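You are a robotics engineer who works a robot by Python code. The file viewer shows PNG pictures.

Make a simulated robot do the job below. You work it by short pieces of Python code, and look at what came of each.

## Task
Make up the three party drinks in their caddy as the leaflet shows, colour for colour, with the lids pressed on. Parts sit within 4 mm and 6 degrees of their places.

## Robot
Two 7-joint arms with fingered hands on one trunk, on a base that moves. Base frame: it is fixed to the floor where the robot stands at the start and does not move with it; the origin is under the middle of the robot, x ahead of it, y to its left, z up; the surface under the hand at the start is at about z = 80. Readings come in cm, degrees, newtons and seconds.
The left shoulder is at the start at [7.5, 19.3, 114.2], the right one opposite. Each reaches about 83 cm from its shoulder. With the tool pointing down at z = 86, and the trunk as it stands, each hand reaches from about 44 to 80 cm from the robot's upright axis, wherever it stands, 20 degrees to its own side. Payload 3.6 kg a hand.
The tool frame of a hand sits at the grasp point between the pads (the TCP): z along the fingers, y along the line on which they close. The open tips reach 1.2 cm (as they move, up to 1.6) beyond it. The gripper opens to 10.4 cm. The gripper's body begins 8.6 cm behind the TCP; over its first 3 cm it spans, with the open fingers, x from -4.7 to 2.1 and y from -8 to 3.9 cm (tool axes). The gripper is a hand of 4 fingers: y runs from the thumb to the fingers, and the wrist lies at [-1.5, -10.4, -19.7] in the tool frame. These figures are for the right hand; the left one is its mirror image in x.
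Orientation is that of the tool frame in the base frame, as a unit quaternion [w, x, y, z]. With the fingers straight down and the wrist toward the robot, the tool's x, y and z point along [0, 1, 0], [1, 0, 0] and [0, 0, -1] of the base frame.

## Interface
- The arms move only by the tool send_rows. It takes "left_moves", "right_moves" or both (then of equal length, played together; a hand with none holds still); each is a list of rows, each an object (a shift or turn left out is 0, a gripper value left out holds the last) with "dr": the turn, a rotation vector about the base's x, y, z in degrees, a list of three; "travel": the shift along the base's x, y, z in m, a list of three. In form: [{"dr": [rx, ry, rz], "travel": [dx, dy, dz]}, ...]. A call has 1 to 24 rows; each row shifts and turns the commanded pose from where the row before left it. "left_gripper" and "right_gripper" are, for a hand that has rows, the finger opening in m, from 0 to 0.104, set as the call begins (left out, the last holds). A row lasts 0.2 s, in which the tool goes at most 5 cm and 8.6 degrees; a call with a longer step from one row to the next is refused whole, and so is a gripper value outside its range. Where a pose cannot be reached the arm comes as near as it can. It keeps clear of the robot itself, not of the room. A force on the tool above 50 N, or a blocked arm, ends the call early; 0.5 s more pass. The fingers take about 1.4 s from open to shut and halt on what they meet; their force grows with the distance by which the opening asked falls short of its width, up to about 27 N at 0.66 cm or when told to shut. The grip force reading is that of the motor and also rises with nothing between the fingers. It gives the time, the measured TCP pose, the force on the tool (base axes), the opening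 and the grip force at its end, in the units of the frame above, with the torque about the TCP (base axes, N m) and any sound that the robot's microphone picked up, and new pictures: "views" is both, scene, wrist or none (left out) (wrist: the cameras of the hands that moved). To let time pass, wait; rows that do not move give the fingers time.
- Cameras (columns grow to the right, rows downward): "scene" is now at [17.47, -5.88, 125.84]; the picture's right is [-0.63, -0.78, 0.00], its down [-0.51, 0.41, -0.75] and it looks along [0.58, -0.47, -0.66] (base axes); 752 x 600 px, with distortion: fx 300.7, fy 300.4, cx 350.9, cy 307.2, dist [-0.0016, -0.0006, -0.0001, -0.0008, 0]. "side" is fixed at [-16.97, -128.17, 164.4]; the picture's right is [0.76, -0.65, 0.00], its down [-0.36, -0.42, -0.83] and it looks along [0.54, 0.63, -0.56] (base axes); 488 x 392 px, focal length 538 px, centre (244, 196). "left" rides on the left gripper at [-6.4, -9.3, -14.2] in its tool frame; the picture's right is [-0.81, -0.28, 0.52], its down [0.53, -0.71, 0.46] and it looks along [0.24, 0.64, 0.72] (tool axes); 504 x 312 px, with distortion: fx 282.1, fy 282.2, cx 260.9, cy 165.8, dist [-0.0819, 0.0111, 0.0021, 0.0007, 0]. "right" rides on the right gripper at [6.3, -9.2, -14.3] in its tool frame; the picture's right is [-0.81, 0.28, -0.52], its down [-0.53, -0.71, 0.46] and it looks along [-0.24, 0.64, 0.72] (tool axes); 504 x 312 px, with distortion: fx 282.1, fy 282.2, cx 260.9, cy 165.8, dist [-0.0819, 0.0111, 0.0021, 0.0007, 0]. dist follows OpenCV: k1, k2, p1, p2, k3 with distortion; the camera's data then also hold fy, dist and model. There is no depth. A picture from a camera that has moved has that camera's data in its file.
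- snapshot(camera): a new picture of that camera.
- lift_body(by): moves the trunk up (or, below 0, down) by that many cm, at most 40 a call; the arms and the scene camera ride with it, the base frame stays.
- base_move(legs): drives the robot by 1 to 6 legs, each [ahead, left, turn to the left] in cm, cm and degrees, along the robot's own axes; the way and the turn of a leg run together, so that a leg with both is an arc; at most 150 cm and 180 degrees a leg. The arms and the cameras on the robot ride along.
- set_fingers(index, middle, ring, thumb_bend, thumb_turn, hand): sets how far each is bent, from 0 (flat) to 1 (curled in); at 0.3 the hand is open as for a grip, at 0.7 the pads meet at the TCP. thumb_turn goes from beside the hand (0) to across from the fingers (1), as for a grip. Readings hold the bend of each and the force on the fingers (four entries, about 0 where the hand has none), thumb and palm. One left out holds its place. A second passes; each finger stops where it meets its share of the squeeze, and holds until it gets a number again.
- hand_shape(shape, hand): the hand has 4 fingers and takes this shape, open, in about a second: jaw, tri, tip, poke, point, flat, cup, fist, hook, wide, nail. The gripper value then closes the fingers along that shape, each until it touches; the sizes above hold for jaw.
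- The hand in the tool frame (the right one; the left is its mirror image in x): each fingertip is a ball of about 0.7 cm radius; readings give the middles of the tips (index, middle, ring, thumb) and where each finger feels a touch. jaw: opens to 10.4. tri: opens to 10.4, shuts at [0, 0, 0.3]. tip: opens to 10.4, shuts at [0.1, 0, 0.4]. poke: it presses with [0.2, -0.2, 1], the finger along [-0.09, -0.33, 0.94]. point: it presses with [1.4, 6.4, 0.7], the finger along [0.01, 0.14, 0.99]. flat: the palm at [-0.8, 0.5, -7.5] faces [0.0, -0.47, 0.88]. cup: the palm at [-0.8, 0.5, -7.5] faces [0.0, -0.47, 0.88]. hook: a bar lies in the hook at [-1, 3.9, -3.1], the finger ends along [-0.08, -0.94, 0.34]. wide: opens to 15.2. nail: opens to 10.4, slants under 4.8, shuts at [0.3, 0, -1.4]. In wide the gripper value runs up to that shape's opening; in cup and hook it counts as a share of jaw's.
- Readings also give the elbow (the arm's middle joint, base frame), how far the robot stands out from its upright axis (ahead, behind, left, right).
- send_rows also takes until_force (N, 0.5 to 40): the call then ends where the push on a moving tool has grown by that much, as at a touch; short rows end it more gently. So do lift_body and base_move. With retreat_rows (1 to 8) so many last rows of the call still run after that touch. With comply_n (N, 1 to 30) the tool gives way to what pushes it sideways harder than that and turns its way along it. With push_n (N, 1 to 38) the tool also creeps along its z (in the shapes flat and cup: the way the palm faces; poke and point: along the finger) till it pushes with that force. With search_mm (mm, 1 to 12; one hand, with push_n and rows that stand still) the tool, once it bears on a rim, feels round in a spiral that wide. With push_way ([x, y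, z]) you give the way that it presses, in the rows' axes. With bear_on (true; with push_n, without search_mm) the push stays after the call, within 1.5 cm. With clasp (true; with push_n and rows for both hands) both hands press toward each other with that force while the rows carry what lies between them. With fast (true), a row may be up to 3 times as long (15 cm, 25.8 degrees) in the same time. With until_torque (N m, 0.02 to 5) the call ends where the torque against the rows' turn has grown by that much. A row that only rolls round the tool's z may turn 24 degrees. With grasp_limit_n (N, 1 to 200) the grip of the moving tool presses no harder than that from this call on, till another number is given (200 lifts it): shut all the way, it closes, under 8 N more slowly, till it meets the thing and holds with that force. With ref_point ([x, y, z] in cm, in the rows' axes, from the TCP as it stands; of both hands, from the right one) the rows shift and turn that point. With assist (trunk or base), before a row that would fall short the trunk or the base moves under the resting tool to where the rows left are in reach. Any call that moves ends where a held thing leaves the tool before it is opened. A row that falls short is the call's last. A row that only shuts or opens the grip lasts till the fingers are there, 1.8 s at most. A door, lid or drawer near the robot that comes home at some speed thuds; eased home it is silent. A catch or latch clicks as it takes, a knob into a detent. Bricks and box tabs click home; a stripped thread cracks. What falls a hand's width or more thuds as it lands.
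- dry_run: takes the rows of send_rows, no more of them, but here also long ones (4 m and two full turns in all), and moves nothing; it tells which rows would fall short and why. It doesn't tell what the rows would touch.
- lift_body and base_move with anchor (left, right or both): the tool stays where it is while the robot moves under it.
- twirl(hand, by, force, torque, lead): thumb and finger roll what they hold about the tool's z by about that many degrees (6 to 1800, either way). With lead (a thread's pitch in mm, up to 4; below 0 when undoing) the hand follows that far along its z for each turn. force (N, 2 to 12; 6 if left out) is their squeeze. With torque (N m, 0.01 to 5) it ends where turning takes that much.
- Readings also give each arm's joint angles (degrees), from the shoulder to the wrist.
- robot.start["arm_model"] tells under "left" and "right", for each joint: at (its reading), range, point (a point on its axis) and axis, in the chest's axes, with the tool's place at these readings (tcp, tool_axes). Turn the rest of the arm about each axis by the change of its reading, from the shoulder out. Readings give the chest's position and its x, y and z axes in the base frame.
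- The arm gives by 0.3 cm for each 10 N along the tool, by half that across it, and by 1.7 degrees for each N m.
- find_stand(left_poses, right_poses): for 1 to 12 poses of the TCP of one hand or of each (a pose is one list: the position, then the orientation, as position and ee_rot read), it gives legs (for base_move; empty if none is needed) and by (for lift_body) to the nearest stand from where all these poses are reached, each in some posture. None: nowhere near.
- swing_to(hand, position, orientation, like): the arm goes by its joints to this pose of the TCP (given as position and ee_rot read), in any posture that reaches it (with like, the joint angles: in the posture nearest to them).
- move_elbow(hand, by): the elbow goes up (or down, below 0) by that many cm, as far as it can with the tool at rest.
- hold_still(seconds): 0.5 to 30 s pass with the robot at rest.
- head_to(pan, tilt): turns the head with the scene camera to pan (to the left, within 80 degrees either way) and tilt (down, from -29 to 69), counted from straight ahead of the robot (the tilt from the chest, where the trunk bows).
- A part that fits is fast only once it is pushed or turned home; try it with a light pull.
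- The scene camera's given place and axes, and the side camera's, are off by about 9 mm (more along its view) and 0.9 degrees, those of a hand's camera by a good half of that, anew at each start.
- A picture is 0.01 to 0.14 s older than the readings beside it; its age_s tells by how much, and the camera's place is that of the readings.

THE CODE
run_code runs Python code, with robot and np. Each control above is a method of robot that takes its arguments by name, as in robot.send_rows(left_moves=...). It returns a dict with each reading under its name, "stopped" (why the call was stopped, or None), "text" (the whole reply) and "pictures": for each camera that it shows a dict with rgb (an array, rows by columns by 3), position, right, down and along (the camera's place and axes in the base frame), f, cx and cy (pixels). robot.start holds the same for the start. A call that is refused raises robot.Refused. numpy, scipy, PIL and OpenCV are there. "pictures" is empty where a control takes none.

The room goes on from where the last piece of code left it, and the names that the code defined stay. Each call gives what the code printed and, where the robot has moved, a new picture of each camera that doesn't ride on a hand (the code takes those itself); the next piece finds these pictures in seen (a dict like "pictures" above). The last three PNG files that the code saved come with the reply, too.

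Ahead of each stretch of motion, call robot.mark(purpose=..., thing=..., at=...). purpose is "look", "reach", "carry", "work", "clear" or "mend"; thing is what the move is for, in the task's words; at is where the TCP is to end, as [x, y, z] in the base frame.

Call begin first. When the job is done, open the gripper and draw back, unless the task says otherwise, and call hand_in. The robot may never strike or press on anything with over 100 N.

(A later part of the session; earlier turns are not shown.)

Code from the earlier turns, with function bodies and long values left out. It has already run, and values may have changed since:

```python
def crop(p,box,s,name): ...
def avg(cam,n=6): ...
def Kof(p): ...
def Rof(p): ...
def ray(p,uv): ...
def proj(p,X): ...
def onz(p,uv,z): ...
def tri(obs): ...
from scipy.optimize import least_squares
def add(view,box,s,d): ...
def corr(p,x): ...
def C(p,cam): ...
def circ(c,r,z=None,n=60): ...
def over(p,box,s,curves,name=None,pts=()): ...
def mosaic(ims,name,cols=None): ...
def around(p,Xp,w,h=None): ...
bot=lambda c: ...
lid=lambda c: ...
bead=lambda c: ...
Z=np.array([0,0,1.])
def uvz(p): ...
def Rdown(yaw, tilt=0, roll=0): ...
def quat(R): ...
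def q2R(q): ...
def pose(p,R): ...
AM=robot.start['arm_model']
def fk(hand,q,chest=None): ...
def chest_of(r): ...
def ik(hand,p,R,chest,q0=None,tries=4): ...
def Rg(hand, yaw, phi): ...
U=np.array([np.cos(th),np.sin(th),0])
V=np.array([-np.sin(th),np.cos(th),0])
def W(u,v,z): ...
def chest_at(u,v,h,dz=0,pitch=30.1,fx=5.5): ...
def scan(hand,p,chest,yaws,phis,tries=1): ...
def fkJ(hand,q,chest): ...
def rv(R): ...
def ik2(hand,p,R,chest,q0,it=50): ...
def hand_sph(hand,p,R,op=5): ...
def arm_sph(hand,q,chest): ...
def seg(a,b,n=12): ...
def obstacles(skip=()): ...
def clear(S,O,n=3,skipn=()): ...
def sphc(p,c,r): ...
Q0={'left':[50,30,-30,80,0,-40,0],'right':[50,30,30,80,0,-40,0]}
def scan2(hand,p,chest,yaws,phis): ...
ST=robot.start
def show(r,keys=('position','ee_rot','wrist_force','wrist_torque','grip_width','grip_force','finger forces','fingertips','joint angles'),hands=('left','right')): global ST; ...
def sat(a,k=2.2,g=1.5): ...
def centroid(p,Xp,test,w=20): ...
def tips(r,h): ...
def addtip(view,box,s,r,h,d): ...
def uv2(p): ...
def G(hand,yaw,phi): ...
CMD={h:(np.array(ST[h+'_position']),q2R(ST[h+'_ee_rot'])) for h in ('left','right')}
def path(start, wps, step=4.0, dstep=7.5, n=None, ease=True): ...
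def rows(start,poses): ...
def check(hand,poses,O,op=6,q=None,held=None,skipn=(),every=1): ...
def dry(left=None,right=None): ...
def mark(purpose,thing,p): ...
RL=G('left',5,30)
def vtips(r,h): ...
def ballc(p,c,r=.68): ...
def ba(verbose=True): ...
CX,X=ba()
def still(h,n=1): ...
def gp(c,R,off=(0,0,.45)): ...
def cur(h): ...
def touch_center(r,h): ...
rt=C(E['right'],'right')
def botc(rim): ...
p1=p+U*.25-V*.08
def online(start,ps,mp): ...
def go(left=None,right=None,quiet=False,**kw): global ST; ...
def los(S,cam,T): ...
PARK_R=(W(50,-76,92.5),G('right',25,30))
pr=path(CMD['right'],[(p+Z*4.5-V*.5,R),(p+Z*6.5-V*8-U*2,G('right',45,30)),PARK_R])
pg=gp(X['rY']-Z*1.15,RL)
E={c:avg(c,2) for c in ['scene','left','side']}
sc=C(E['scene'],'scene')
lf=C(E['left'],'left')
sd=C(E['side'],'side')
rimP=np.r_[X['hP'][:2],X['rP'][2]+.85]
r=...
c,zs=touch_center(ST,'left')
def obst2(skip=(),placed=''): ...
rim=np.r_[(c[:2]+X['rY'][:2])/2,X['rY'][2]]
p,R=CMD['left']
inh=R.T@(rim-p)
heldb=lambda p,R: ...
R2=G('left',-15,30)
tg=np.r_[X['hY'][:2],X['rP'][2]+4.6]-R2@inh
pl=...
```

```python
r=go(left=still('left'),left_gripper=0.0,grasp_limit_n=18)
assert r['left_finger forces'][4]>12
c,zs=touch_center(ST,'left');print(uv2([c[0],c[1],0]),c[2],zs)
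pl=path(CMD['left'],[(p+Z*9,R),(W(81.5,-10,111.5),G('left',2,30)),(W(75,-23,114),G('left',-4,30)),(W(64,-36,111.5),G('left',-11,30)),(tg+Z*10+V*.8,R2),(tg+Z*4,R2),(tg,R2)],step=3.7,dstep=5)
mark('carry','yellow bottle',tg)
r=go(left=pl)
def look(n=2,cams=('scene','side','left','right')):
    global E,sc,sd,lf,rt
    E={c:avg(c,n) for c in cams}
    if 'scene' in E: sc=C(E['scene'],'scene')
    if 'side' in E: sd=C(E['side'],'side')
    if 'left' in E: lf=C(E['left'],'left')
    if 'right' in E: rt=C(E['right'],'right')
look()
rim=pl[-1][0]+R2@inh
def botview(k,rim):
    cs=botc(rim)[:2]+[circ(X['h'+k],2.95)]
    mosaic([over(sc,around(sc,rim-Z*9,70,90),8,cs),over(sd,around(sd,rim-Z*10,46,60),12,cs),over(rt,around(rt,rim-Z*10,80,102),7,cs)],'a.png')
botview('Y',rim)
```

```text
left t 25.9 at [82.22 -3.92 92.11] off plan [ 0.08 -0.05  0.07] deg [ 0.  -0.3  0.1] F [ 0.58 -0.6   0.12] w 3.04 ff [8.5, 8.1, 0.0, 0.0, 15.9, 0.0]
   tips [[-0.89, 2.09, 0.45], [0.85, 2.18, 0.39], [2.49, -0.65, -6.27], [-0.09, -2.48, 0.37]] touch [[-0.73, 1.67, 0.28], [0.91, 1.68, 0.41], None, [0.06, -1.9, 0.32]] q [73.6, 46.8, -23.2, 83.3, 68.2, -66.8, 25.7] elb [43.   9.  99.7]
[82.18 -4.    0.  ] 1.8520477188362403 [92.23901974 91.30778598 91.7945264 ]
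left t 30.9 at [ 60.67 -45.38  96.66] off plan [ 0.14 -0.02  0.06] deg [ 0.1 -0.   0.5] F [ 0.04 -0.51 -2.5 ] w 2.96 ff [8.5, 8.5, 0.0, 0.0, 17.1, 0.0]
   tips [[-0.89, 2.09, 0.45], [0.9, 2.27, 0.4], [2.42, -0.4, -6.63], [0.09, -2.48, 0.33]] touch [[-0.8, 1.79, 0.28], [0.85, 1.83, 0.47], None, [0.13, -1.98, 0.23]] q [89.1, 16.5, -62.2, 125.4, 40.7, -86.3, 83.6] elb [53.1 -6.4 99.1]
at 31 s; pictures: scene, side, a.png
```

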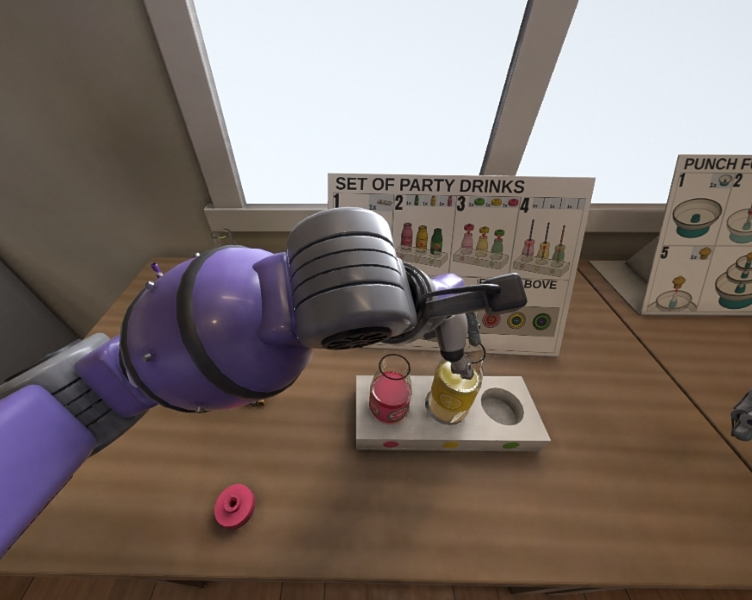

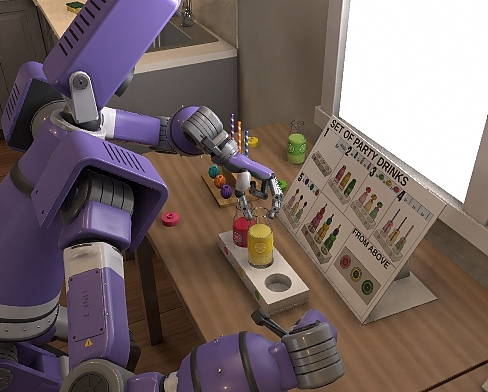

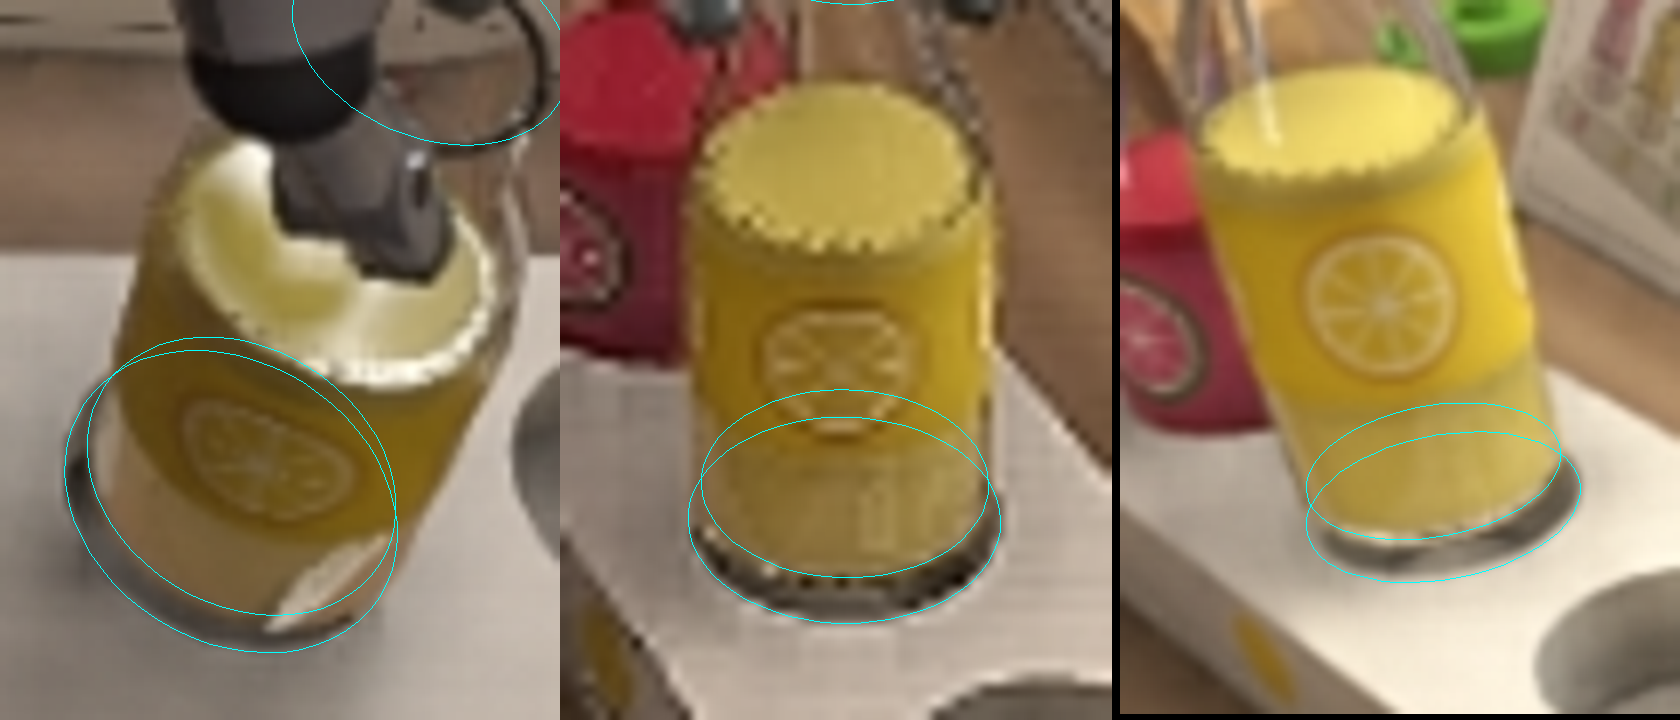

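```python
p,R=CMD['left'];p1=p+U*.1+V*.17
mark('carry','yellow bottle',p1-Z*3.7)
r=go(left=[(p1-Z*z,R) for z in (.4,.9,1.4,1.9,2.4,2.9,3.3,3.6,3.8,4.0,4.2)],until_force=2.5)
print(uv2(np.array(r['left_position'])-p),uv2(CMD['left'][0]))
```

```text
left t 33.5 at [ 60.71 -45.22  93.19] off plan [ 0.08 -0.03  0.79] deg [ 0.1 -0.1  0.5] F [ 0.93 -0.36 -2.4 ] w 3.04 ff [8.9, 9.3, 0.0, 0.0, 16.9, 0.0]
   tips [[-0.83, 2.14, 0.38], [0.9, 2.27, 0.4], [2.42, -0.4, -6.63], [0.05, -2.5, 0.31]] touch [[-0.69, 1.77, 0.34], [0.87, 1.83, 0.35], None, [0.15, -1.99, 0.12]] q [84.6, 18.1, -64.8, 124.9, 35.9, -82.4, 82.4] elb [51.8 -5.6 97.4]
   ["stopped in row 11 (left hand): the force on the tool changed by as much as was asked; the commanded pose now lies on the row's line, as far along as the tool got"]
[ 0.18  0.14 -3.41] [ 60.64 -45.19  93.19]
at 34 s; pictures: scene, side
```

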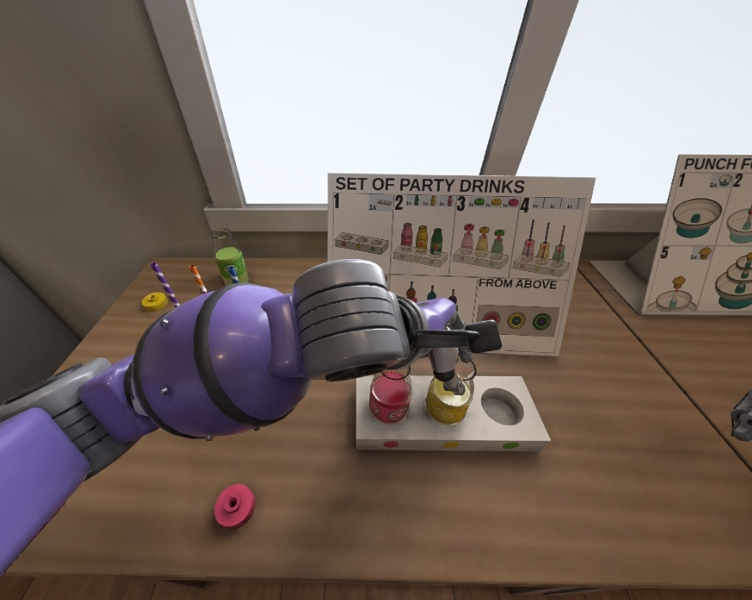

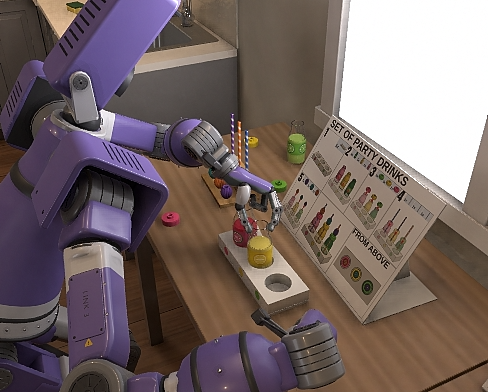

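```python
def elbow_sweep(hand,p,R,O,op=6,q0=None,zs=(94,98,102,106,110,116),held=None):
    ch=chest_of(ST);rg=np.array(AM[hand]['range'])
    for ze in zs:
        def res(q):
            P_,Rt,pts,ax=fkJ(hand,q,ch);return np.r_[(P_-p)*10,rv(Rt@R.T)*200,(pts[3][2]-ze)*.5]
        s=least_squares(res,np.clip(q0 if q0 is not None else Q0[hand],rg[:,0]+1,rg[:,1]-1),bounds=(rg[:,0],rg[:,1]));q=s.x
        S=hand_sph(hand,p,R,op)+arm_sph(hand,q,ch)
        print('  elb',uvz(fkJ(hand,q,ch)[2][3]),'err %.1f'%np.linalg.norm(s.fun[:6]/10),np.round(q).astype(int).tolist(),clear(S,O,3))
for yw in (8,15):
    RG=G('left',yw,30);pg=gp(X['rG']-Z*1.15,RG);print(yw);elbow_sweep('left',pg,RG,obst2(['rG'],'PY'),q0=[80,40,-20,60,60,-60,20],zs=(96,102,108))
RG=G('left',10,30);pg=gp(X['rG']-Z*1.15,RG)
p,R=CMD['left'];p0=p-Z*.3
pl=[(p0,R)]*4+path((p0,R),[(p0+Z*5,R),(W(65,-35,105),G('left',-10,30)),(W(80,-14,108),G('left',3,30)),(pg+Z*10-U*1.5,RG),(pg+Z*4.5,RG),(pg,RG)],step=4.7)
print(len(pl));check('left',pl,obst2(['rG'],'PY'),every=2);dry(left=pl[:24])
```

```text
8
  elb [ 53.1   0.5 104.8] err 0.0 [96, 28, -28, 41, 62, -62, 9] [(3.8, 'sP', 'fore'), (8.5, 'sO', 'fore'), (11.8, 'table', 'f2')]
  elb [ 53.    0.9 105.2] err 0.0 [97, 29, -32, 41, 66, -61, 9] [(4.1, 'sP', 'fore'), (8.7, 'sO', 'fore'), (11.8, 'table', 'f2')]
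  elb [ 52.9   1.6 106. ] err 0.0 [99, 31, -41, 40, 73, -58, 11] [(4.7, 'sP', 'fore'), (9.3, 'sO', 'fore'), (11.8, 'table', 'f2')]
15
  elb [ 51.9   1.6 103.3] err 0.0 [93, 30, -30, 50, 57, -60, 23] [(3.6, 'sP', 'fore'), (8.1, 'sO', 'fore'), (11.8, 'table', 'f2')]
  elb [ 51.8   2.  103.6] err 0.0 [93, 31, -33, 50, 59, -59, 24] [(3.8, 'sP', 'fore'), (8.3, 'sO', 'fore'), (11.8, 'table', 'f2')]
  elb [ 51.7   2.6 104.5] err 0.0 [95, 33, -39, 50, 64, -57, 25] [(4.3, 'sP', 'fore'), (8.8, 'sO', 'fore'), (11.8, 'table', 'f2')]
23
0 [ 60.6 -45.2  92.9] err 0.0 marg 19 [86, 19, -67, 125, 37, -80, 84] elb [52.1 -5.2 97.8] [(1.0, 'nkY', 'f'), (1.7, 'inY', 'f')]
2 [ 60.6 -45.2  92.9] err 0.0 marg 19 [89, 20, -70, 125, 38, -78, 86] elb [52.7 -4.6 99.1] [(1.0, 'nkY', 'f'), (1.7, 'inY', 'f')]
4 [ 60.6 -45.2  95.1] err 0.0 marg 18 [95, 20, -70, 125, 42, -79, 89] elb [ 53.9  -4.5 101.6] [(1.4, 'nkY', 'f'), (3.4, 'inY', 'f')]
6 [ 61.6 -42.8 101.4] err 0.0 marg 17 [106, 24, -67, 127, 53, -80, 92] elb [ 55.1  -2.5 107.4] [(7.1, 'nkY', 't'), (7.1, 'nkP', 'f')]
8 [ 65.  -35.1 105. ] err 0.0 marg 17 [110, 38, -63, 126, 65, -76, 85] elb [ 52.1   4.3 110.5] [(10.3, 'nkP', 't'), (12.9, 'inP', 't')]
10 [ 68.8 -28.4 106.5] err 0.0 marg 22 [111, 48, -61, 121, 72, -72, 76] elb [ 49.    8.4 111.6] [(10.5, 'sB', 'f2'), (12.8, 'leaf', 'f')]
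12 [ 73.6 -21.6 107.5] err 0.0 marg 32 [111, 53, -60, 112, 77, -70, 65] elb [ 46.8  10.5 112.1] [(7.8, 'sB', 'f'), (10.9, 'sO', 'f')]
14 [ 78.8 -15.3 108. ] err 0.0 marg 45 [112, 54, -59, 98, 80, -69, 54] elb [ 46.5  10.8 112.3] [(6.9, 'sB', 't'), (8.5, 'sO', 't')]
16 [ 84.8  -9.4 106.9] err 0.0 marg 47 [112, 50, -59, 80, 81, -68, 41] elb [ 48.    9.4 112.2] [(9.9, 'sO', 't'), (10.8, 'sP', 't')]
18 [ 90.9  -4.7 103.3] err 0.0 marg 51 [112, 42, -58, 56, 82, -64, 27] elb [ 51.    6.  111.7] [(12.9, 'sP', 'fore'), (15.0, 'sO', 't')]
20 [93.4 -4.4 96.4] err 0.0 marg 42 [107, 36, -56, 45, 81, -57, 19] elb [ 52.5   3.4 109.2] [(7.9, 'sP', 'fore'), (11.9, 'sO', 'fore')]
22 [93.4 -4.4 92. ] err 0.0 marg 41 [102, 35, -54, 43, 81, -53, 16] elb [ 52.3   3.  107. ] [(5.5, 'sP', 'fore'), (10.0, 'sO', 'fore')]
every row is in reach
left fingertips at the last pose, as now bent (base frame): [[90.9, -30.3, 92.0], [91.1, -28.9, 91.1], [89.0, -23.8, 96.4], [86.4, -29.2, 91.7]]
at 34 s; pictures: scene, side
```

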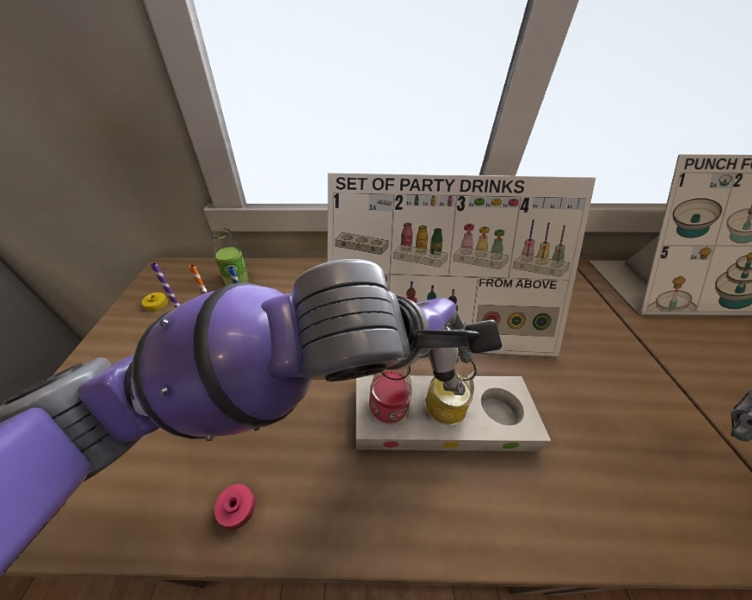

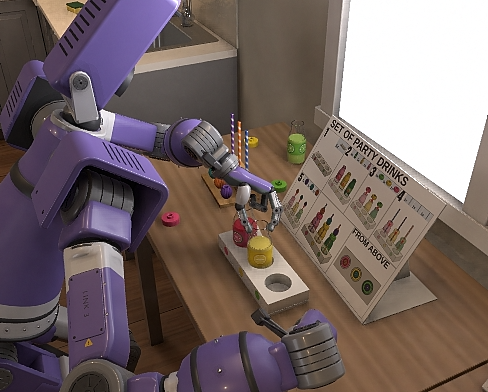

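```python
pl=[(p0,R)]*4+path((p0,R),[(p0+Z*5,R),(W(65,-35,105),G('left',-10,30)),(W(80,-14,108),G('left',3,30)),(pg+Z*10-U*1.5,RG),(pg+Z*4,RG)],step=4.7)
mark('reach','green bottle',pg)
r=go(left=pl,left_gripper=.068)
S=hand_sph('left',*cur('left'))+arm_sph('left',r['left_joint angles'],chest_of(r));print(clear(S,obst2(['rG'],'PY')))
look(2,('scene','side','left'))
rimY=np.r_[X['hY'][:2],X['rP'][2]+.85]
mosaic([over(sc,(150,200,280,310),5,[circ(X['rG'],1.9)]),over(lf,(180,140,370,312),3.4,[circ(X['rG'],1.9)]),over(sc,(360,335,490,435),5,[circ(rimP,1.9),circ(rimY,1.9)]),over(sd,(215,190,305,290),5.5,[circ(rimP,1.9),circ(rimY,1.9)])],'a.png',2)
```

```text
left t 38.4 at [93.51 -4.33 95.98] off plan [ 0.07  0.09 -0.04] deg [-0.1 -0.   0.1] F [ 0.05 -0.19  0.3 ] w 6.71 ff [0.0, 0.0, 0.0, 0.0, 0.1, 0.0]
   tips [[-0.87, 4.09, 0.35], [0.83, 4.12, 0.43], [2.54, -0.79, -5.63], [-0.04, -4.18, 0.32]] touch None q [99.8, 30.9, -33.7, 45.1, 64.4, -63.9, 16.1] elb [ 52.9   1.7 106.6]
[(6.2, 'sP', 'fore'), (10.3, 'sO', 'fore'), (15.1, 'sB', 'fore')]
at 38 s; pictures: scene, side, a.png
```

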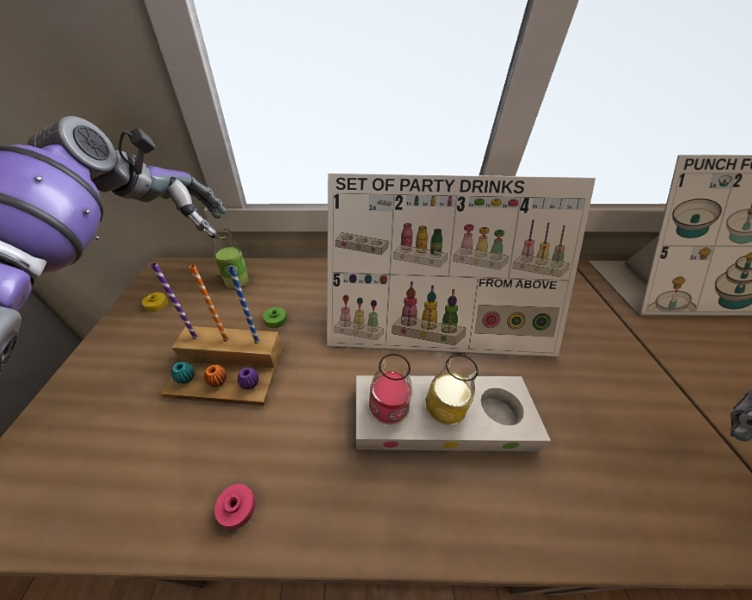

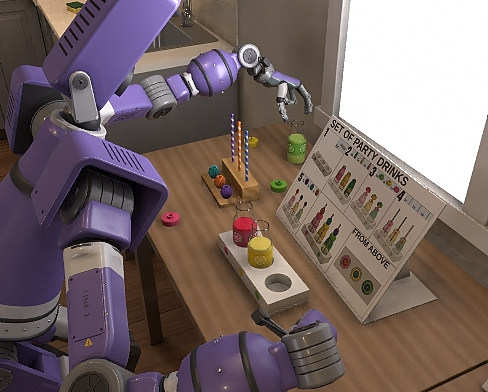

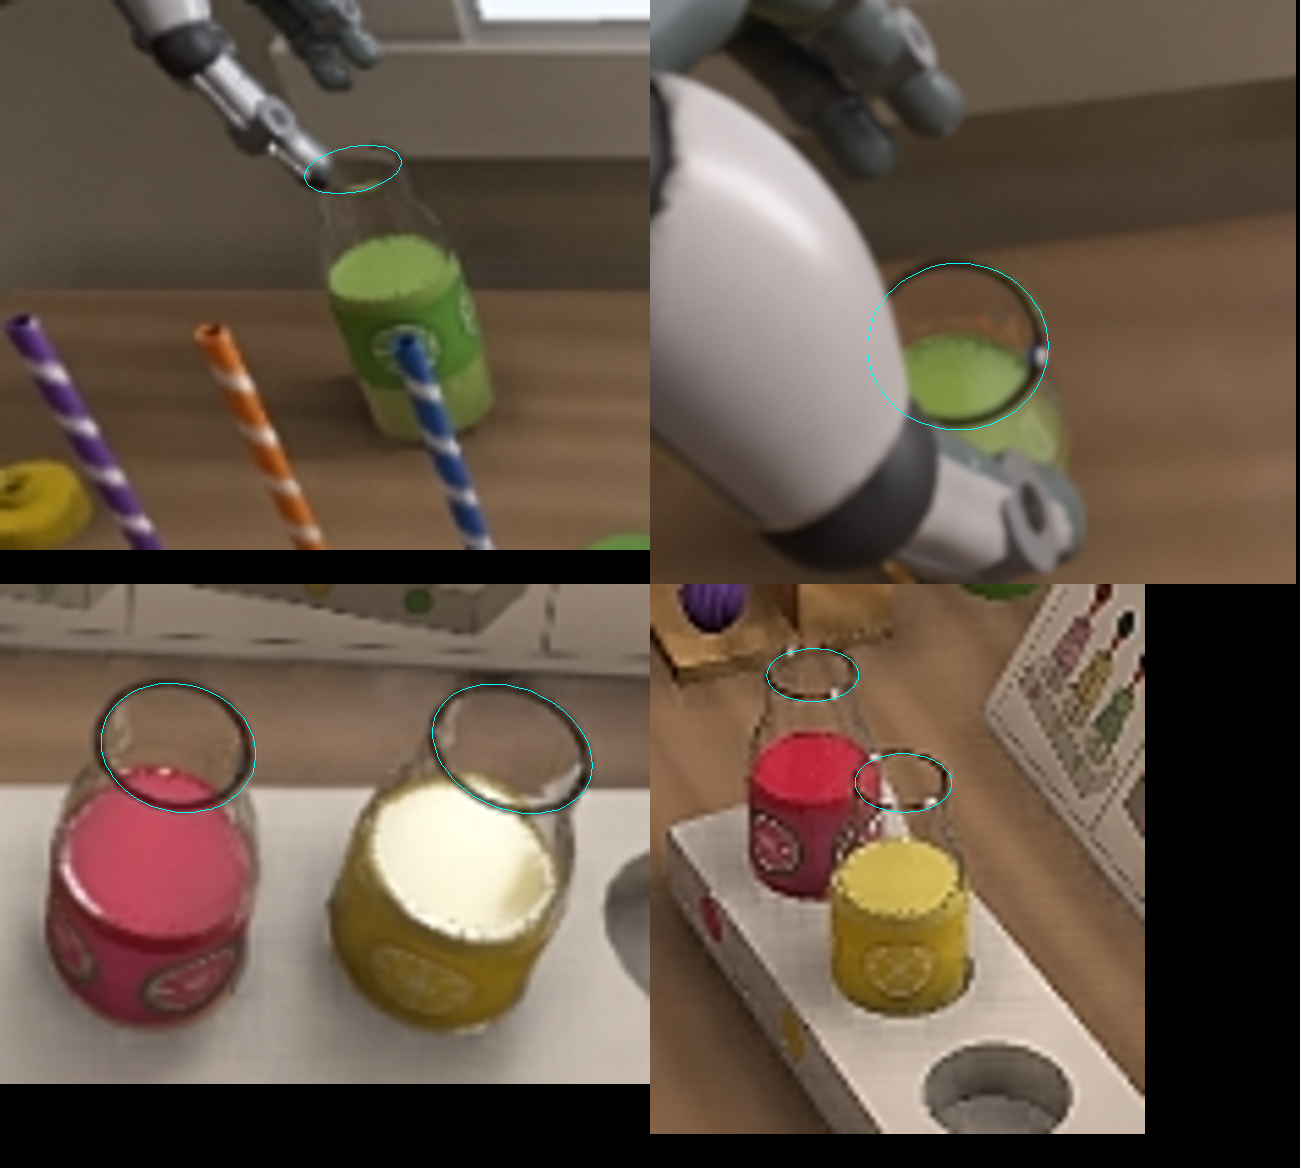

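```python
mark('reach','green bottle',pg)
r=go(left=path(CMD['left'],[(pg,RG)],n=4),quiet=True)
r=go(left=still('left'),left_gripper=0.0,grasp_limit_n=18)
assert r['left_finger forces'][4]>12
c,zs=touch_center(ST,'left');print(uv2([c[0],c[1],0]),c[2],zs,uv2(X['rG']))
rim=np.r_[(c[:2]+X['rG'][:2])/2,X['rG'][2]]
p,R=CMD['left'];inh=R.T@(rim-p);print(inh)
R2=G('left',-15,30)
tg=np.r_[X['hG'][:2],X['rP'][2]+4.6]-R2@inh
pl=path(CMD['left'],[(p+Z*7-U*.5,R),(W(87,-9,110),G('left',5,30)),(W(76,-23,114),G('left',-4,30)),(W(64,-41,111.5),G('left',-11,30)),(tg+Z*10+V*.8,R2),(tg+Z*4,R2),(tg,R2)],step=4.2,dstep=5)
print(len(pl));check('left',pl,obst2(['rG'],'PY'),op=3,held=heldb,every=2);dry(left=pl)
```

```text
left t 39.5 at [93.49 -4.43 91.83] off plan [ 0.05 -0.01 -0.19] deg [-0.   0.1  0.1] F [-0.3   0.33  0.4 ] w 6.71 ff [0.0, 0.1, 0.0, 0.0, 0.1, 0.1]
left t 41.4 at [93.5  -4.4  91.84] off plan [ 0.06  0.01 -0.18] deg [-0.   0.1  0.1] F [0.3  0.24 0.15] w 3.34 ff [7.5, 5.4, 0.0, 0.0, 12.4, 0.1]
   tips [[-0.88, 2.17, 0.37], [0.95, 2.41, 0.3], [2.46, -0.67, -5.75], [-0.03, -2.39, 0.24]] touch [[-0.8, 1.76, 0.45], [0.77, 1.84, 0.39], None, [0.11, -1.93, 0.21]] q [96.4, 29.7, -32.9, 43.0, 64.6, -60.0, 13.4] elb [ 52.4   1.2 104.9]
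[93.52 -4.52  0.  ] 1.9327514218117718 [91.8490004  91.11481512 91.60532056] [93.48 -4.64 92.78]
[-0.52811842  0.02927298 -0.57299631]
22
0 [93.4 -4.4 94.1] err 0.1 marg 42 [98, 30, -33, 45, 64, -62, 15] elb [ 52.8   1.6 105.6] [(1.8, 'table', 'bottle'), (5.1, 'sP', 'fore')]
2 [ 92.2  -4.8 102. ] err 0.1 marg 44 [104, 33, -35, 50, 65, -71, 20] elb [ 52.9   2.8 108.7] [(9.7, 'table', 'bottle'), (9.8, 'sP', 'fore')]
4 [ 88.1  -8.  109. ] err 0.1 marg 35 [108, 38, -37, 65, 69, -79, 31] elb [ 51.9   4.8 110.5] [(12.9, 'sP', 'bottle'), (13.1, 'sO', 'bottle')]
6 [ 83.6 -12.8 112. ] err 0.1 marg 33 [110, 42, -42, 80, 75, -81, 41] elb [ 50.7   6.5 111.5] [(8.9, 'sO', 'foot'), (9.2, 'sB', 'foot')]
8 [ 78.4 -19.6 113.7] err 0.1 marg 33 [114, 43, -49, 94, 78, -81, 53] elb [ 50.5   6.9 113. ] [(5.2, 'sB', 'foot'), (8.2, 'leaf', 'foot')]
10 [ 73.6 -26.3 113.9] err 0.1 marg 35 [118, 42, -55, 105, 79, -80, 65] elb [ 51.1   6.2 114.4] [(8.1, 'sB', 'foot'), (9.3, 'leaf', 'foot')]
12 [ 68.6 -32.9 113.1] err 0.1 marg 29 [122, 37, -61, 114, 77, -79, 78] elb [ 52.5   4.1 115.8] [(9.0, 'nkP', 'foot'), (11.6, 'inP', 'foot')]
14 [ 64.5 -39.7 111.8] err 0.1 marg 25 [125, 29, -66, 118, 73, -78, 90] elb [ 5.470e+01 -1.000e-01  1.172e+02] [(6.3, 'nkP', 'foot'), (6.8, 'nkY', 'foot')]
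16 [ 61.7 -48.  109.7] err 0.1 marg 28 [126, 15, -72, 115, 66, -78, 98] elb [ 56.9  -7.2 117.9] [(4.1, 'nkY', 'bottle'), (6.6, 'inY', 'foot')]
18 [ 60.5 -53.1 105.4] err 0.1 marg 30 [123, 7, -77, 112, 59, -75, 101] elb [ 57.6 -11.7 115.9] [(3.2, 'nkY', 'foot'), (4.5, 'inY', 'foot')]
20 [ 60.5 -53.6  98. ] err 0.1 marg 30 [114, 7, -83, 113, 47, -72, 103] elb [ 57.5 -11.8 110.6] [(2.6, 'inY', 'bottle'), (3.2, 'nkY', 'bottle')]
21 [ 60.5 -53.6  96.6] err 0.1 marg 30 [111, 7, -84, 113, 45, -72, 103] elb [ 57.4 -11.7 109.2] [(2.6, 'inY', 'bottle'), (3.3, 'nkY', 'bottle')]
every row is in reach
left fingertips at the last pose, as now bent (base frame): [[45.5, -69.8, 96.6], [46.4, -68.6, 95.8], [46.0, -63.2, 100.3], [41.9, -66.8, 96.2]]
at 41 s; pictures: scene, side
```

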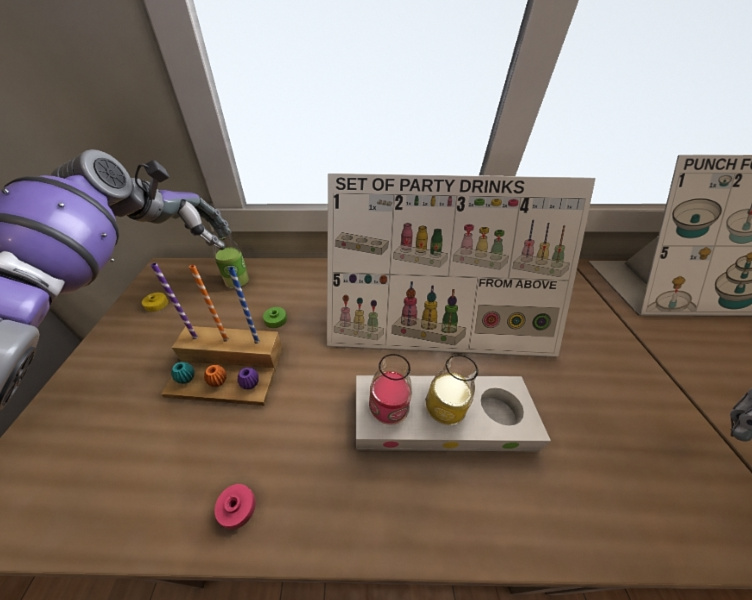

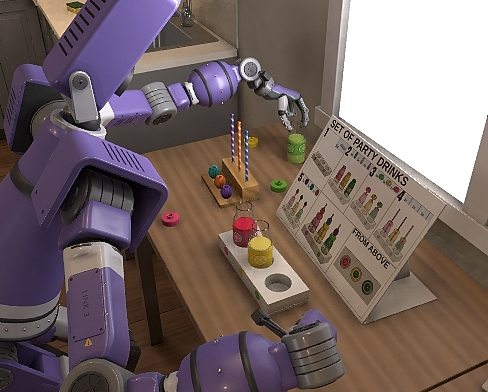

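```python
mark('carry','green bottle',tg)
r=go(left=pl)
look()
rim=pl[-1][0]+R2@inh
botview('G',rim)
```

```text
left t 46.3 at [ 60.61 -53.63  96.74] off plan [ 0.09 -0.02  0.14] deg [ 0.1 -0.1 -0.1] F [-0.18 -0.47 -3.8 ] w 3.06 ff [9.1, 7.7, 0.0, 0.0, 16.4, 0.1]
   tips [[-0.73, 2.24, 0.43], [0.96, 2.28, 0.43], [2.58, -0.5, -6.48], [-0.03, -2.39, 0.24]] touch [[-0.79, 1.77, 0.46], [0.79, 1.83, 0.43], None, [0.05, -1.9, 0.16]] q [101.3, 5.6, -75.1, 112.8, 40.7, -79.1, 94.3] elb [ 56.5 -12.5 104.3]
at 46 s; pictures: scene, side, a.png
```

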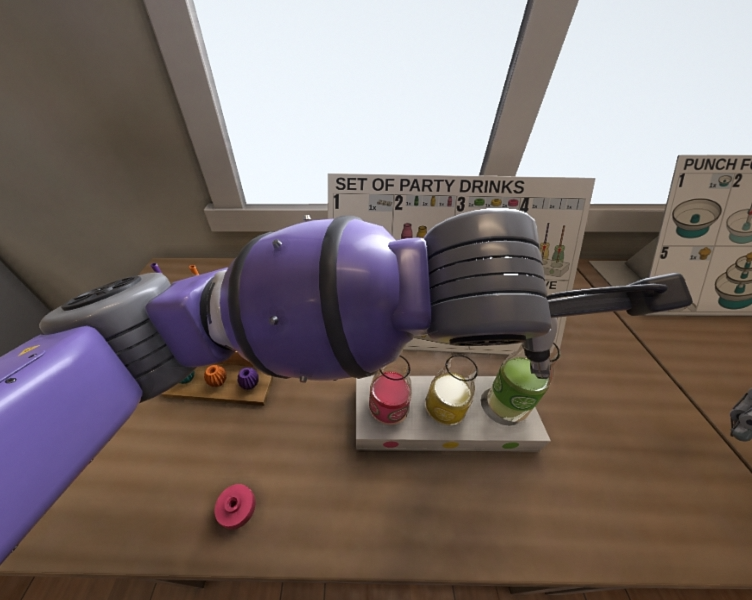

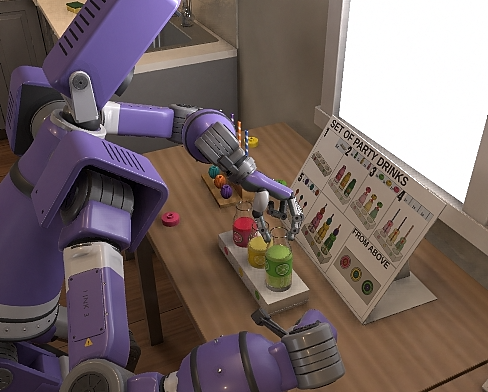

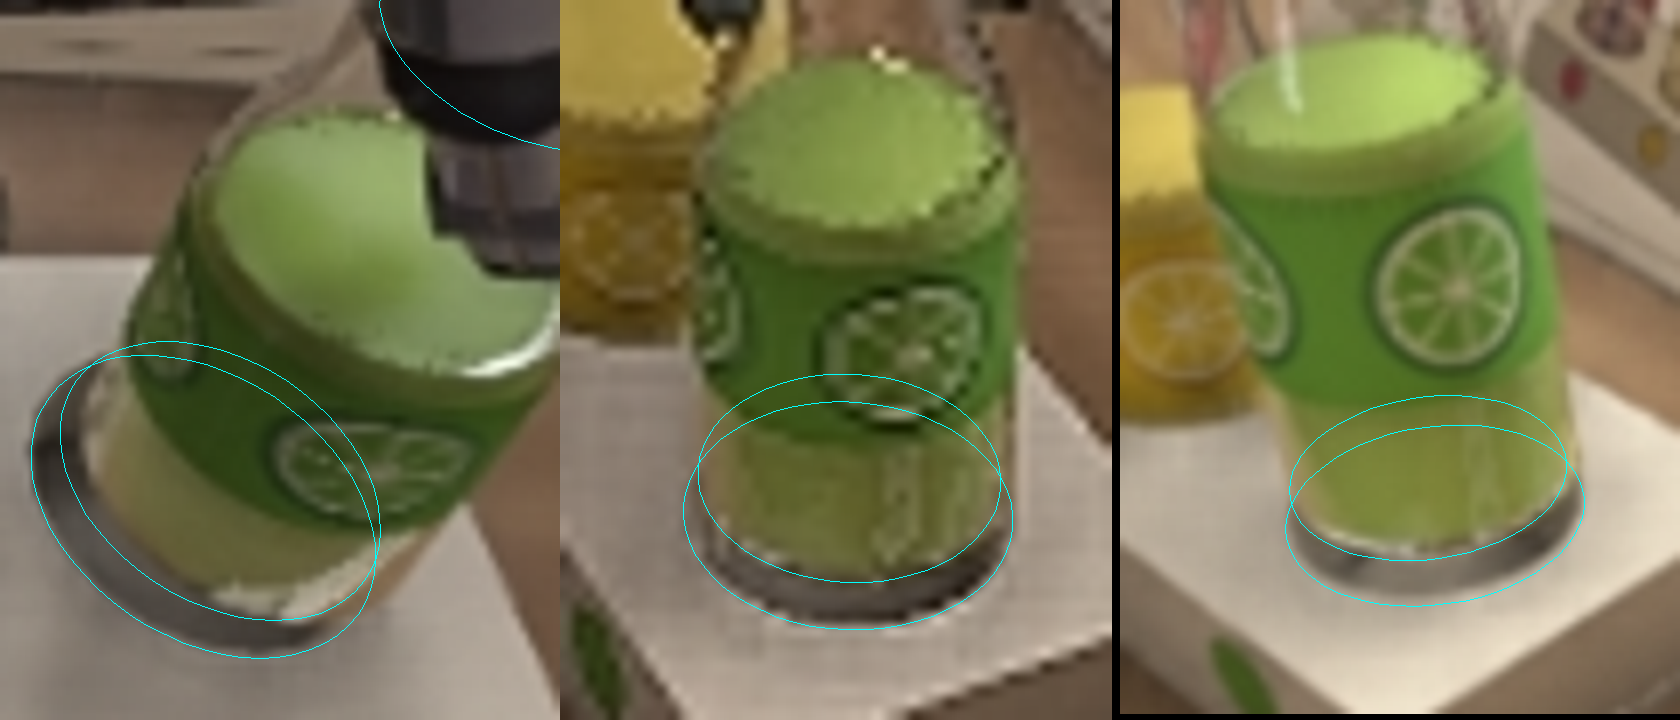

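```python
p,R=CMD['left'];p1=p-U*.05+V*.18
mark('carry','green bottle',p1-Z*4.0)
r=go(left=[(p1-Z*z,R) for z in (.5,1.0,1.5,2.0,2.5,3.0,3.4,3.75,4.0)],until_force=5)
print(uv2(np.array(r['left_position'])-p),uv2(CMD['left'][0]))
O=obst2([],'PYG')
for yw in (50,55,60,65,70):
    Rl=G('right',yw,0);pp=np.r_[X['lG'][:2],81.45];q,e,m=ik2('right',pp,Rl,chest_of(ST),[30,90,50,60,120,-60,0],60)
    S=hand_sph('right',pp,Rl,6.5)+arm_sph('right',q,chest_of(ST));print(yw,'%.1f %d'%(e,m),np.round(q),uvz(S[-1][0]),clear(S,O,5))
for yw in (0,10,20):
    Rl=G('left',yw,0);pp=np.r_[X['lY'][:2],81.45];q,e,m=ik2('left',pp,Rl,chest_of(ST),[80,40,-20,60,60,-60,20],60)
    S=hand_sph('left',pp,Rl,6.5)+arm_sph('left',q,chest_of(ST));print(yw,'%.1f %d'%(e,m),np.round(q),uvz(S[-1][0]),clear(S,O,5))
```

```text
left t 47.8 at [ 60.63 -53.44  95.36] off plan [ 0.16 -0.01  2.76] deg [0.1 0.1 0.1] F [ 0.14  0.25 -3.4 ] w 3.07 ff [8.9, 8.1, 0.0, 0.0, 16.6, 0.1]
   tips [[-0.87, 2.24, 0.4], [0.96, 2.28, 0.43], [2.53, -0.42, -6.57], [-0.06, -2.25, 0.18]] touch [[-0.77, 1.81, 0.44], [0.91, 1.89, 0.47], None, [0.13, -1.76, 0.16]] q [99.4, 6.1, -76.1, 112.8, 38.8, -78.3, 94.3] elb [ 56.  -12.4 103.3]
   ["stopped in row 5 (left hand): the force on the tool changed by as much as was asked; the commanded pose now lies on the row's line, as far along as the tool got"]
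[ 0.11  0.17 -1.24] [ 60.46 -53.44  95.36]
50 32.5 0 [-66. 147.  80.  80.  62. -39.  33.] [ 54.6 -65.9 110.4] [(0.9, 'sB', 'cam'), (3.1, 'table', 'f2'), (3.5, 'rack', 't2'), (3.8, 'leaf', 'j7'), (6.2, 'sO', 'cam')]
55 0.0 17 [100.  -5. -75.  46.  68. -50.  -6.] [ 55.9 -45.7 103.8] [(1.7, 'sB', 'cam'), (3.1, 'table', 'f2'), (3.2, 'leaf', 'j7'), (3.9, 'rack', 't2'), (3.9, 'nkP', 'fore')]
60 0.0 17 [101.  -6. -76.  43.  75. -50. -16.] [ 56.  -45.3 104.3] [(2.5, 'sB', 'cam'), (2.5, 'leaf', 'wrist'), (3.1, 'table', 'f2'), (4.2, 'rack', 't2'), (4.3, 'nkP', 'fore')]
65 0.0 15 [102.  -7. -78.  38.  83. -50. -26.] [ 56.1 -44.5 105. ] [(1.7, 'leaf', 'wrist'), (3.1, 'table', 'f2'), (3.4, 'sB', 'cam'), (4.6, 'rack', 't2'), (4.8, 'nkP', 'fore')]
70 0.0 13 [103. -10. -78.  32.  90. -51. -37.] [ 55.9 -43.3 105.6] [(0.9, 'leaf', 'wrist'), (3.1, 'table', 'f2'), (4.2, 'sB', 'cam'), (5.0, 'rack', 't2'), (5.2, 'nkP', 'fore')]
0 0.0 48 [ 83.  41. -33.  50.  55. -57.  -9.] [ 47.1   6.6 101.2] [(3.1, 'table', 'f2'), (6.5, 'sP', 'cam'), (10.3, 'rack', 'cam'), (11.8, 'sO', 'cam'), (17.2, 'sB', 'cam')]
10 0.0 53 [ 82.  42. -34.  55.  47. -58.   8.] [ 46.6   6.9 100.7] [(3.1, 'table', 'f2'), (5.6, 'sP', 'cam'), (9.8, 'rack', 'cam'), (10.6, 'sO', 'cam'), (16.0, 'sB', 'cam')]
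20 0.0 55 [ 82.  42. -36.  58.  39. -60.  23.] [ 46.6   6.7 100.5] [(3.1, 'table', 'f2'), (5.5, 'sP', 'cam'), (9.8, 'rack', 'cam'), (10.1, 'sO', 'cam'), (15.2, 'sB', 'cam')]
at 48 s; pictures: scene, side
```

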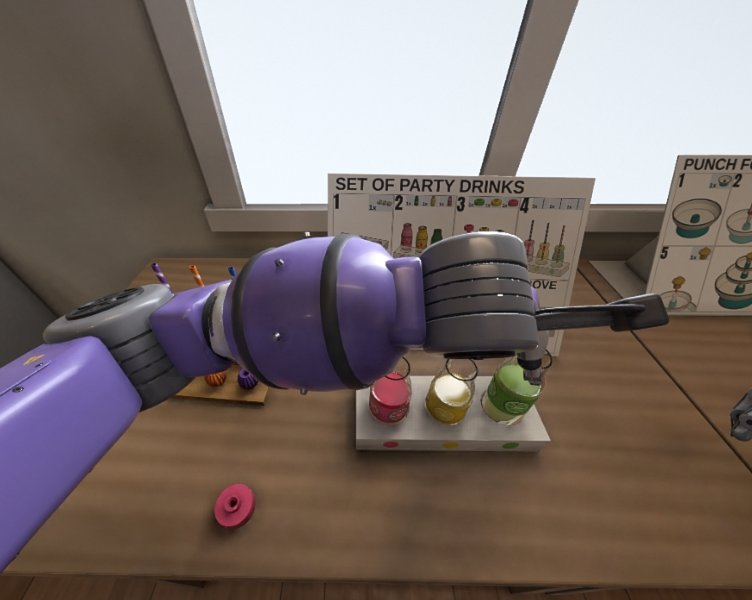

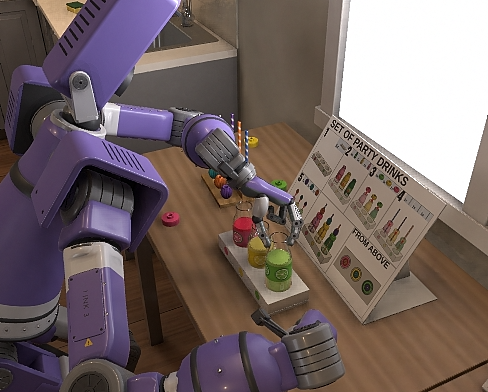

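```python
look(3)
rim=np.r_[X['hG'][:2],X['rP'][2]+4.6-1.1]
cs=[circ(rim,1.9),circ(rim-Z*12.55,2.75),circ(rim-Z*5,2.78),circ(X['hG'],2.95)]
mosaic([over(sc,around(sc,rim-Z*8,90,100),7,cs),over(sd,around(sd,rim-Z*7,52,80),10,cs),over(rt,around(rt,rim-Z*7,100,150),5.3,cs)],'a.png')
mosaic([over(sc,around(sc,X['hG'],64,64),10,[]),over(sd,around(sd,X['hG'],40,40),16,[]),over(rt,around(rt,X['hG'],64,64),10,[])],'b.png')
```

```text
at 48 s; pictures: a.png, b.png
```

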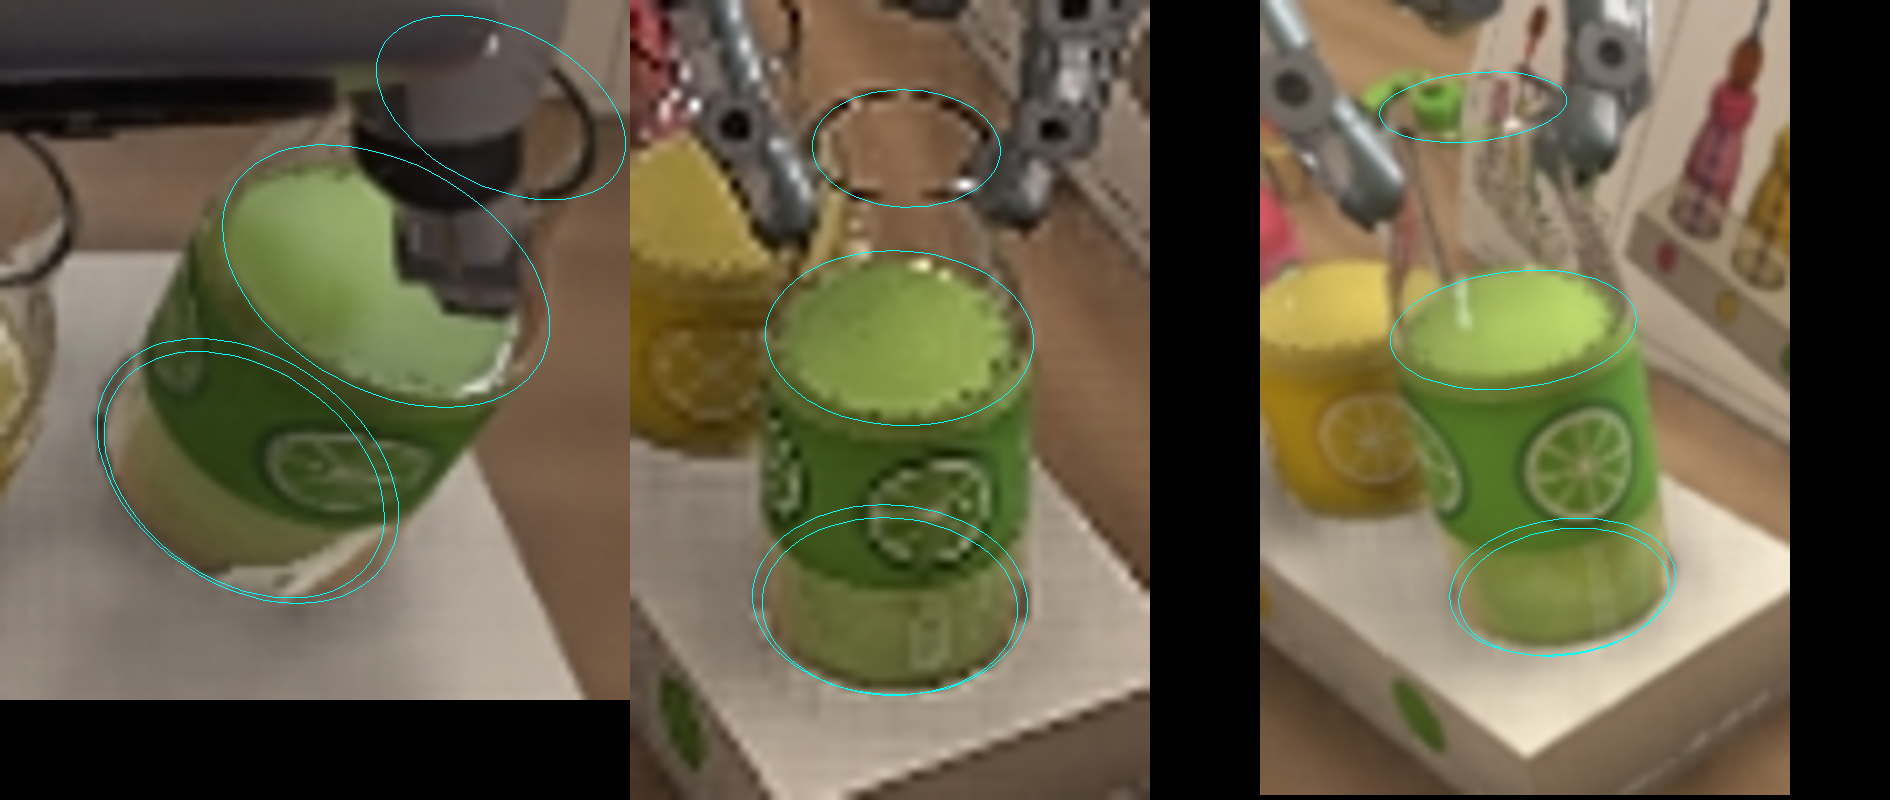

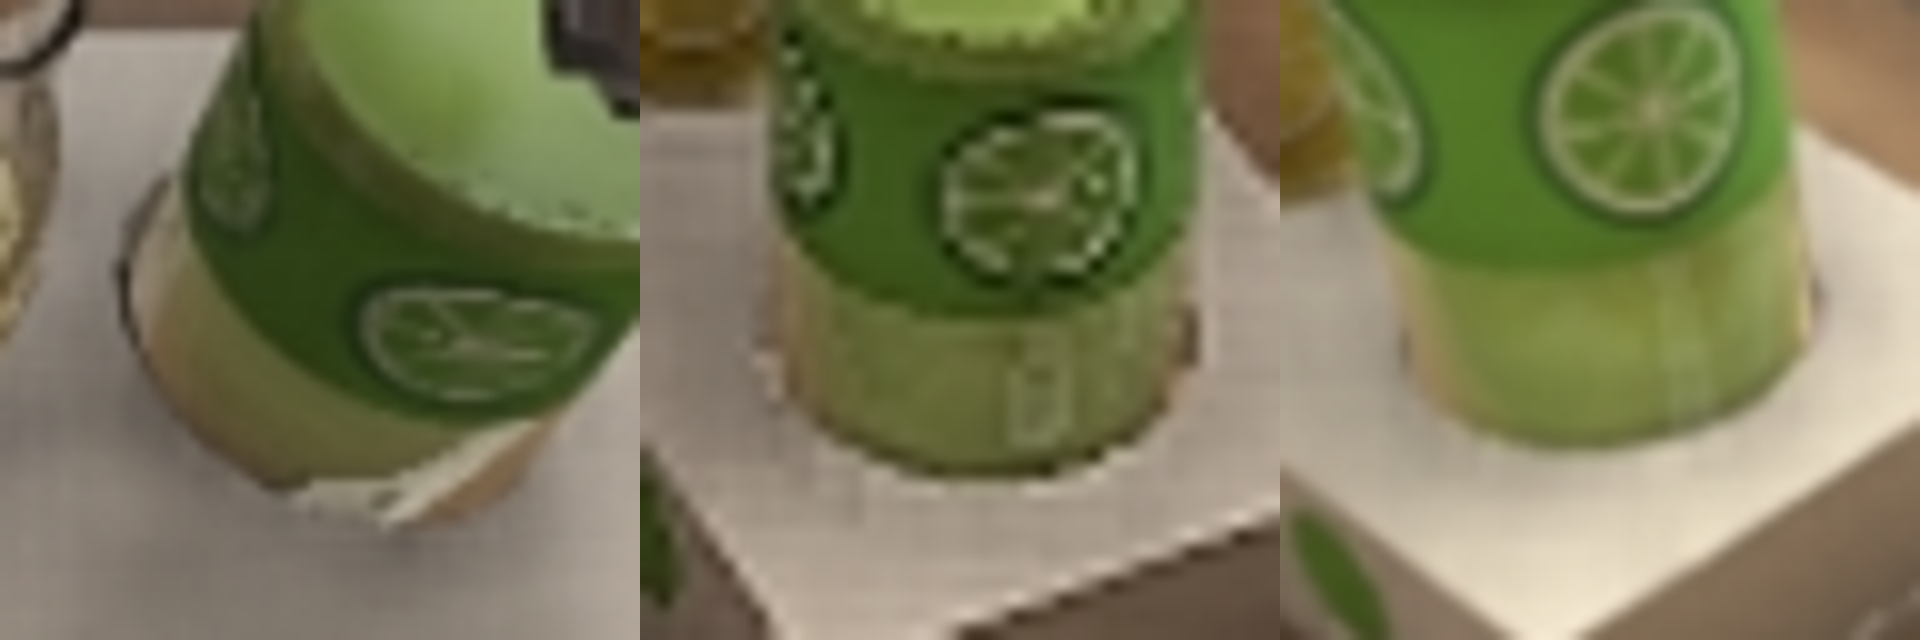

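```python
p,R=CMD['left']
mark('carry','green bottle',p-Z*2.7)
r=go(left=[(p-Z*z-V*dv,R) for z,dv in ((.4,0),(.8,0),(1.2,.03),(1.6,.07),(2.0,.1),(2.4,.13),(2.7,.15))],until_force=6)
look(2,('scene','side','right'))
rim=np.r_[X['hG'][:2],X['rP'][2]+.85]
cs=[circ(rim,1.9),circ(rim-Z*5,2.78),circ(X['hG'],2.95)]
mosaic([over(sc,around(sc,rim-Z*6,90,100),7,cs),over(sd,around(sd,rim-Z*5,52,70),10,cs),over(rt,around(rt,rim-Z*5,100,130),5.3,cs)],'a.png')
```

```text
left t 50.0 at [ 60.56 -53.54  92.91] off plan [0.1  0.04 0.25] deg [0.  0.1 0.1] F [ 0.31 -0.74 -1.4 ] w 3.07 ff [9.1, 8.5, 0.0, 0.1, 16.6, 0.0]
   tips [[-0.87, 2.24, 0.4], [0.96, 2.28, 0.43], [2.53, -0.42, -6.57], [-0.06, -2.25, 0.18]] touch [[-0.84, 1.84, 0.36], [0.78, 1.92, 0.38], None, [0.1, -1.78, 0.28]] q [96.7, 6.5, -78.0, 112.3, 35.5, -76.4, 94.1] elb [ 55.5 -12.3 101.7]
   ["stopped in row 7 (left hand): the force on the tool changed by as much as was asked; the commanded pose now lies on the row's line, as far along as the tool got"]
at 50 s; pictures: scene, side, a.png
```

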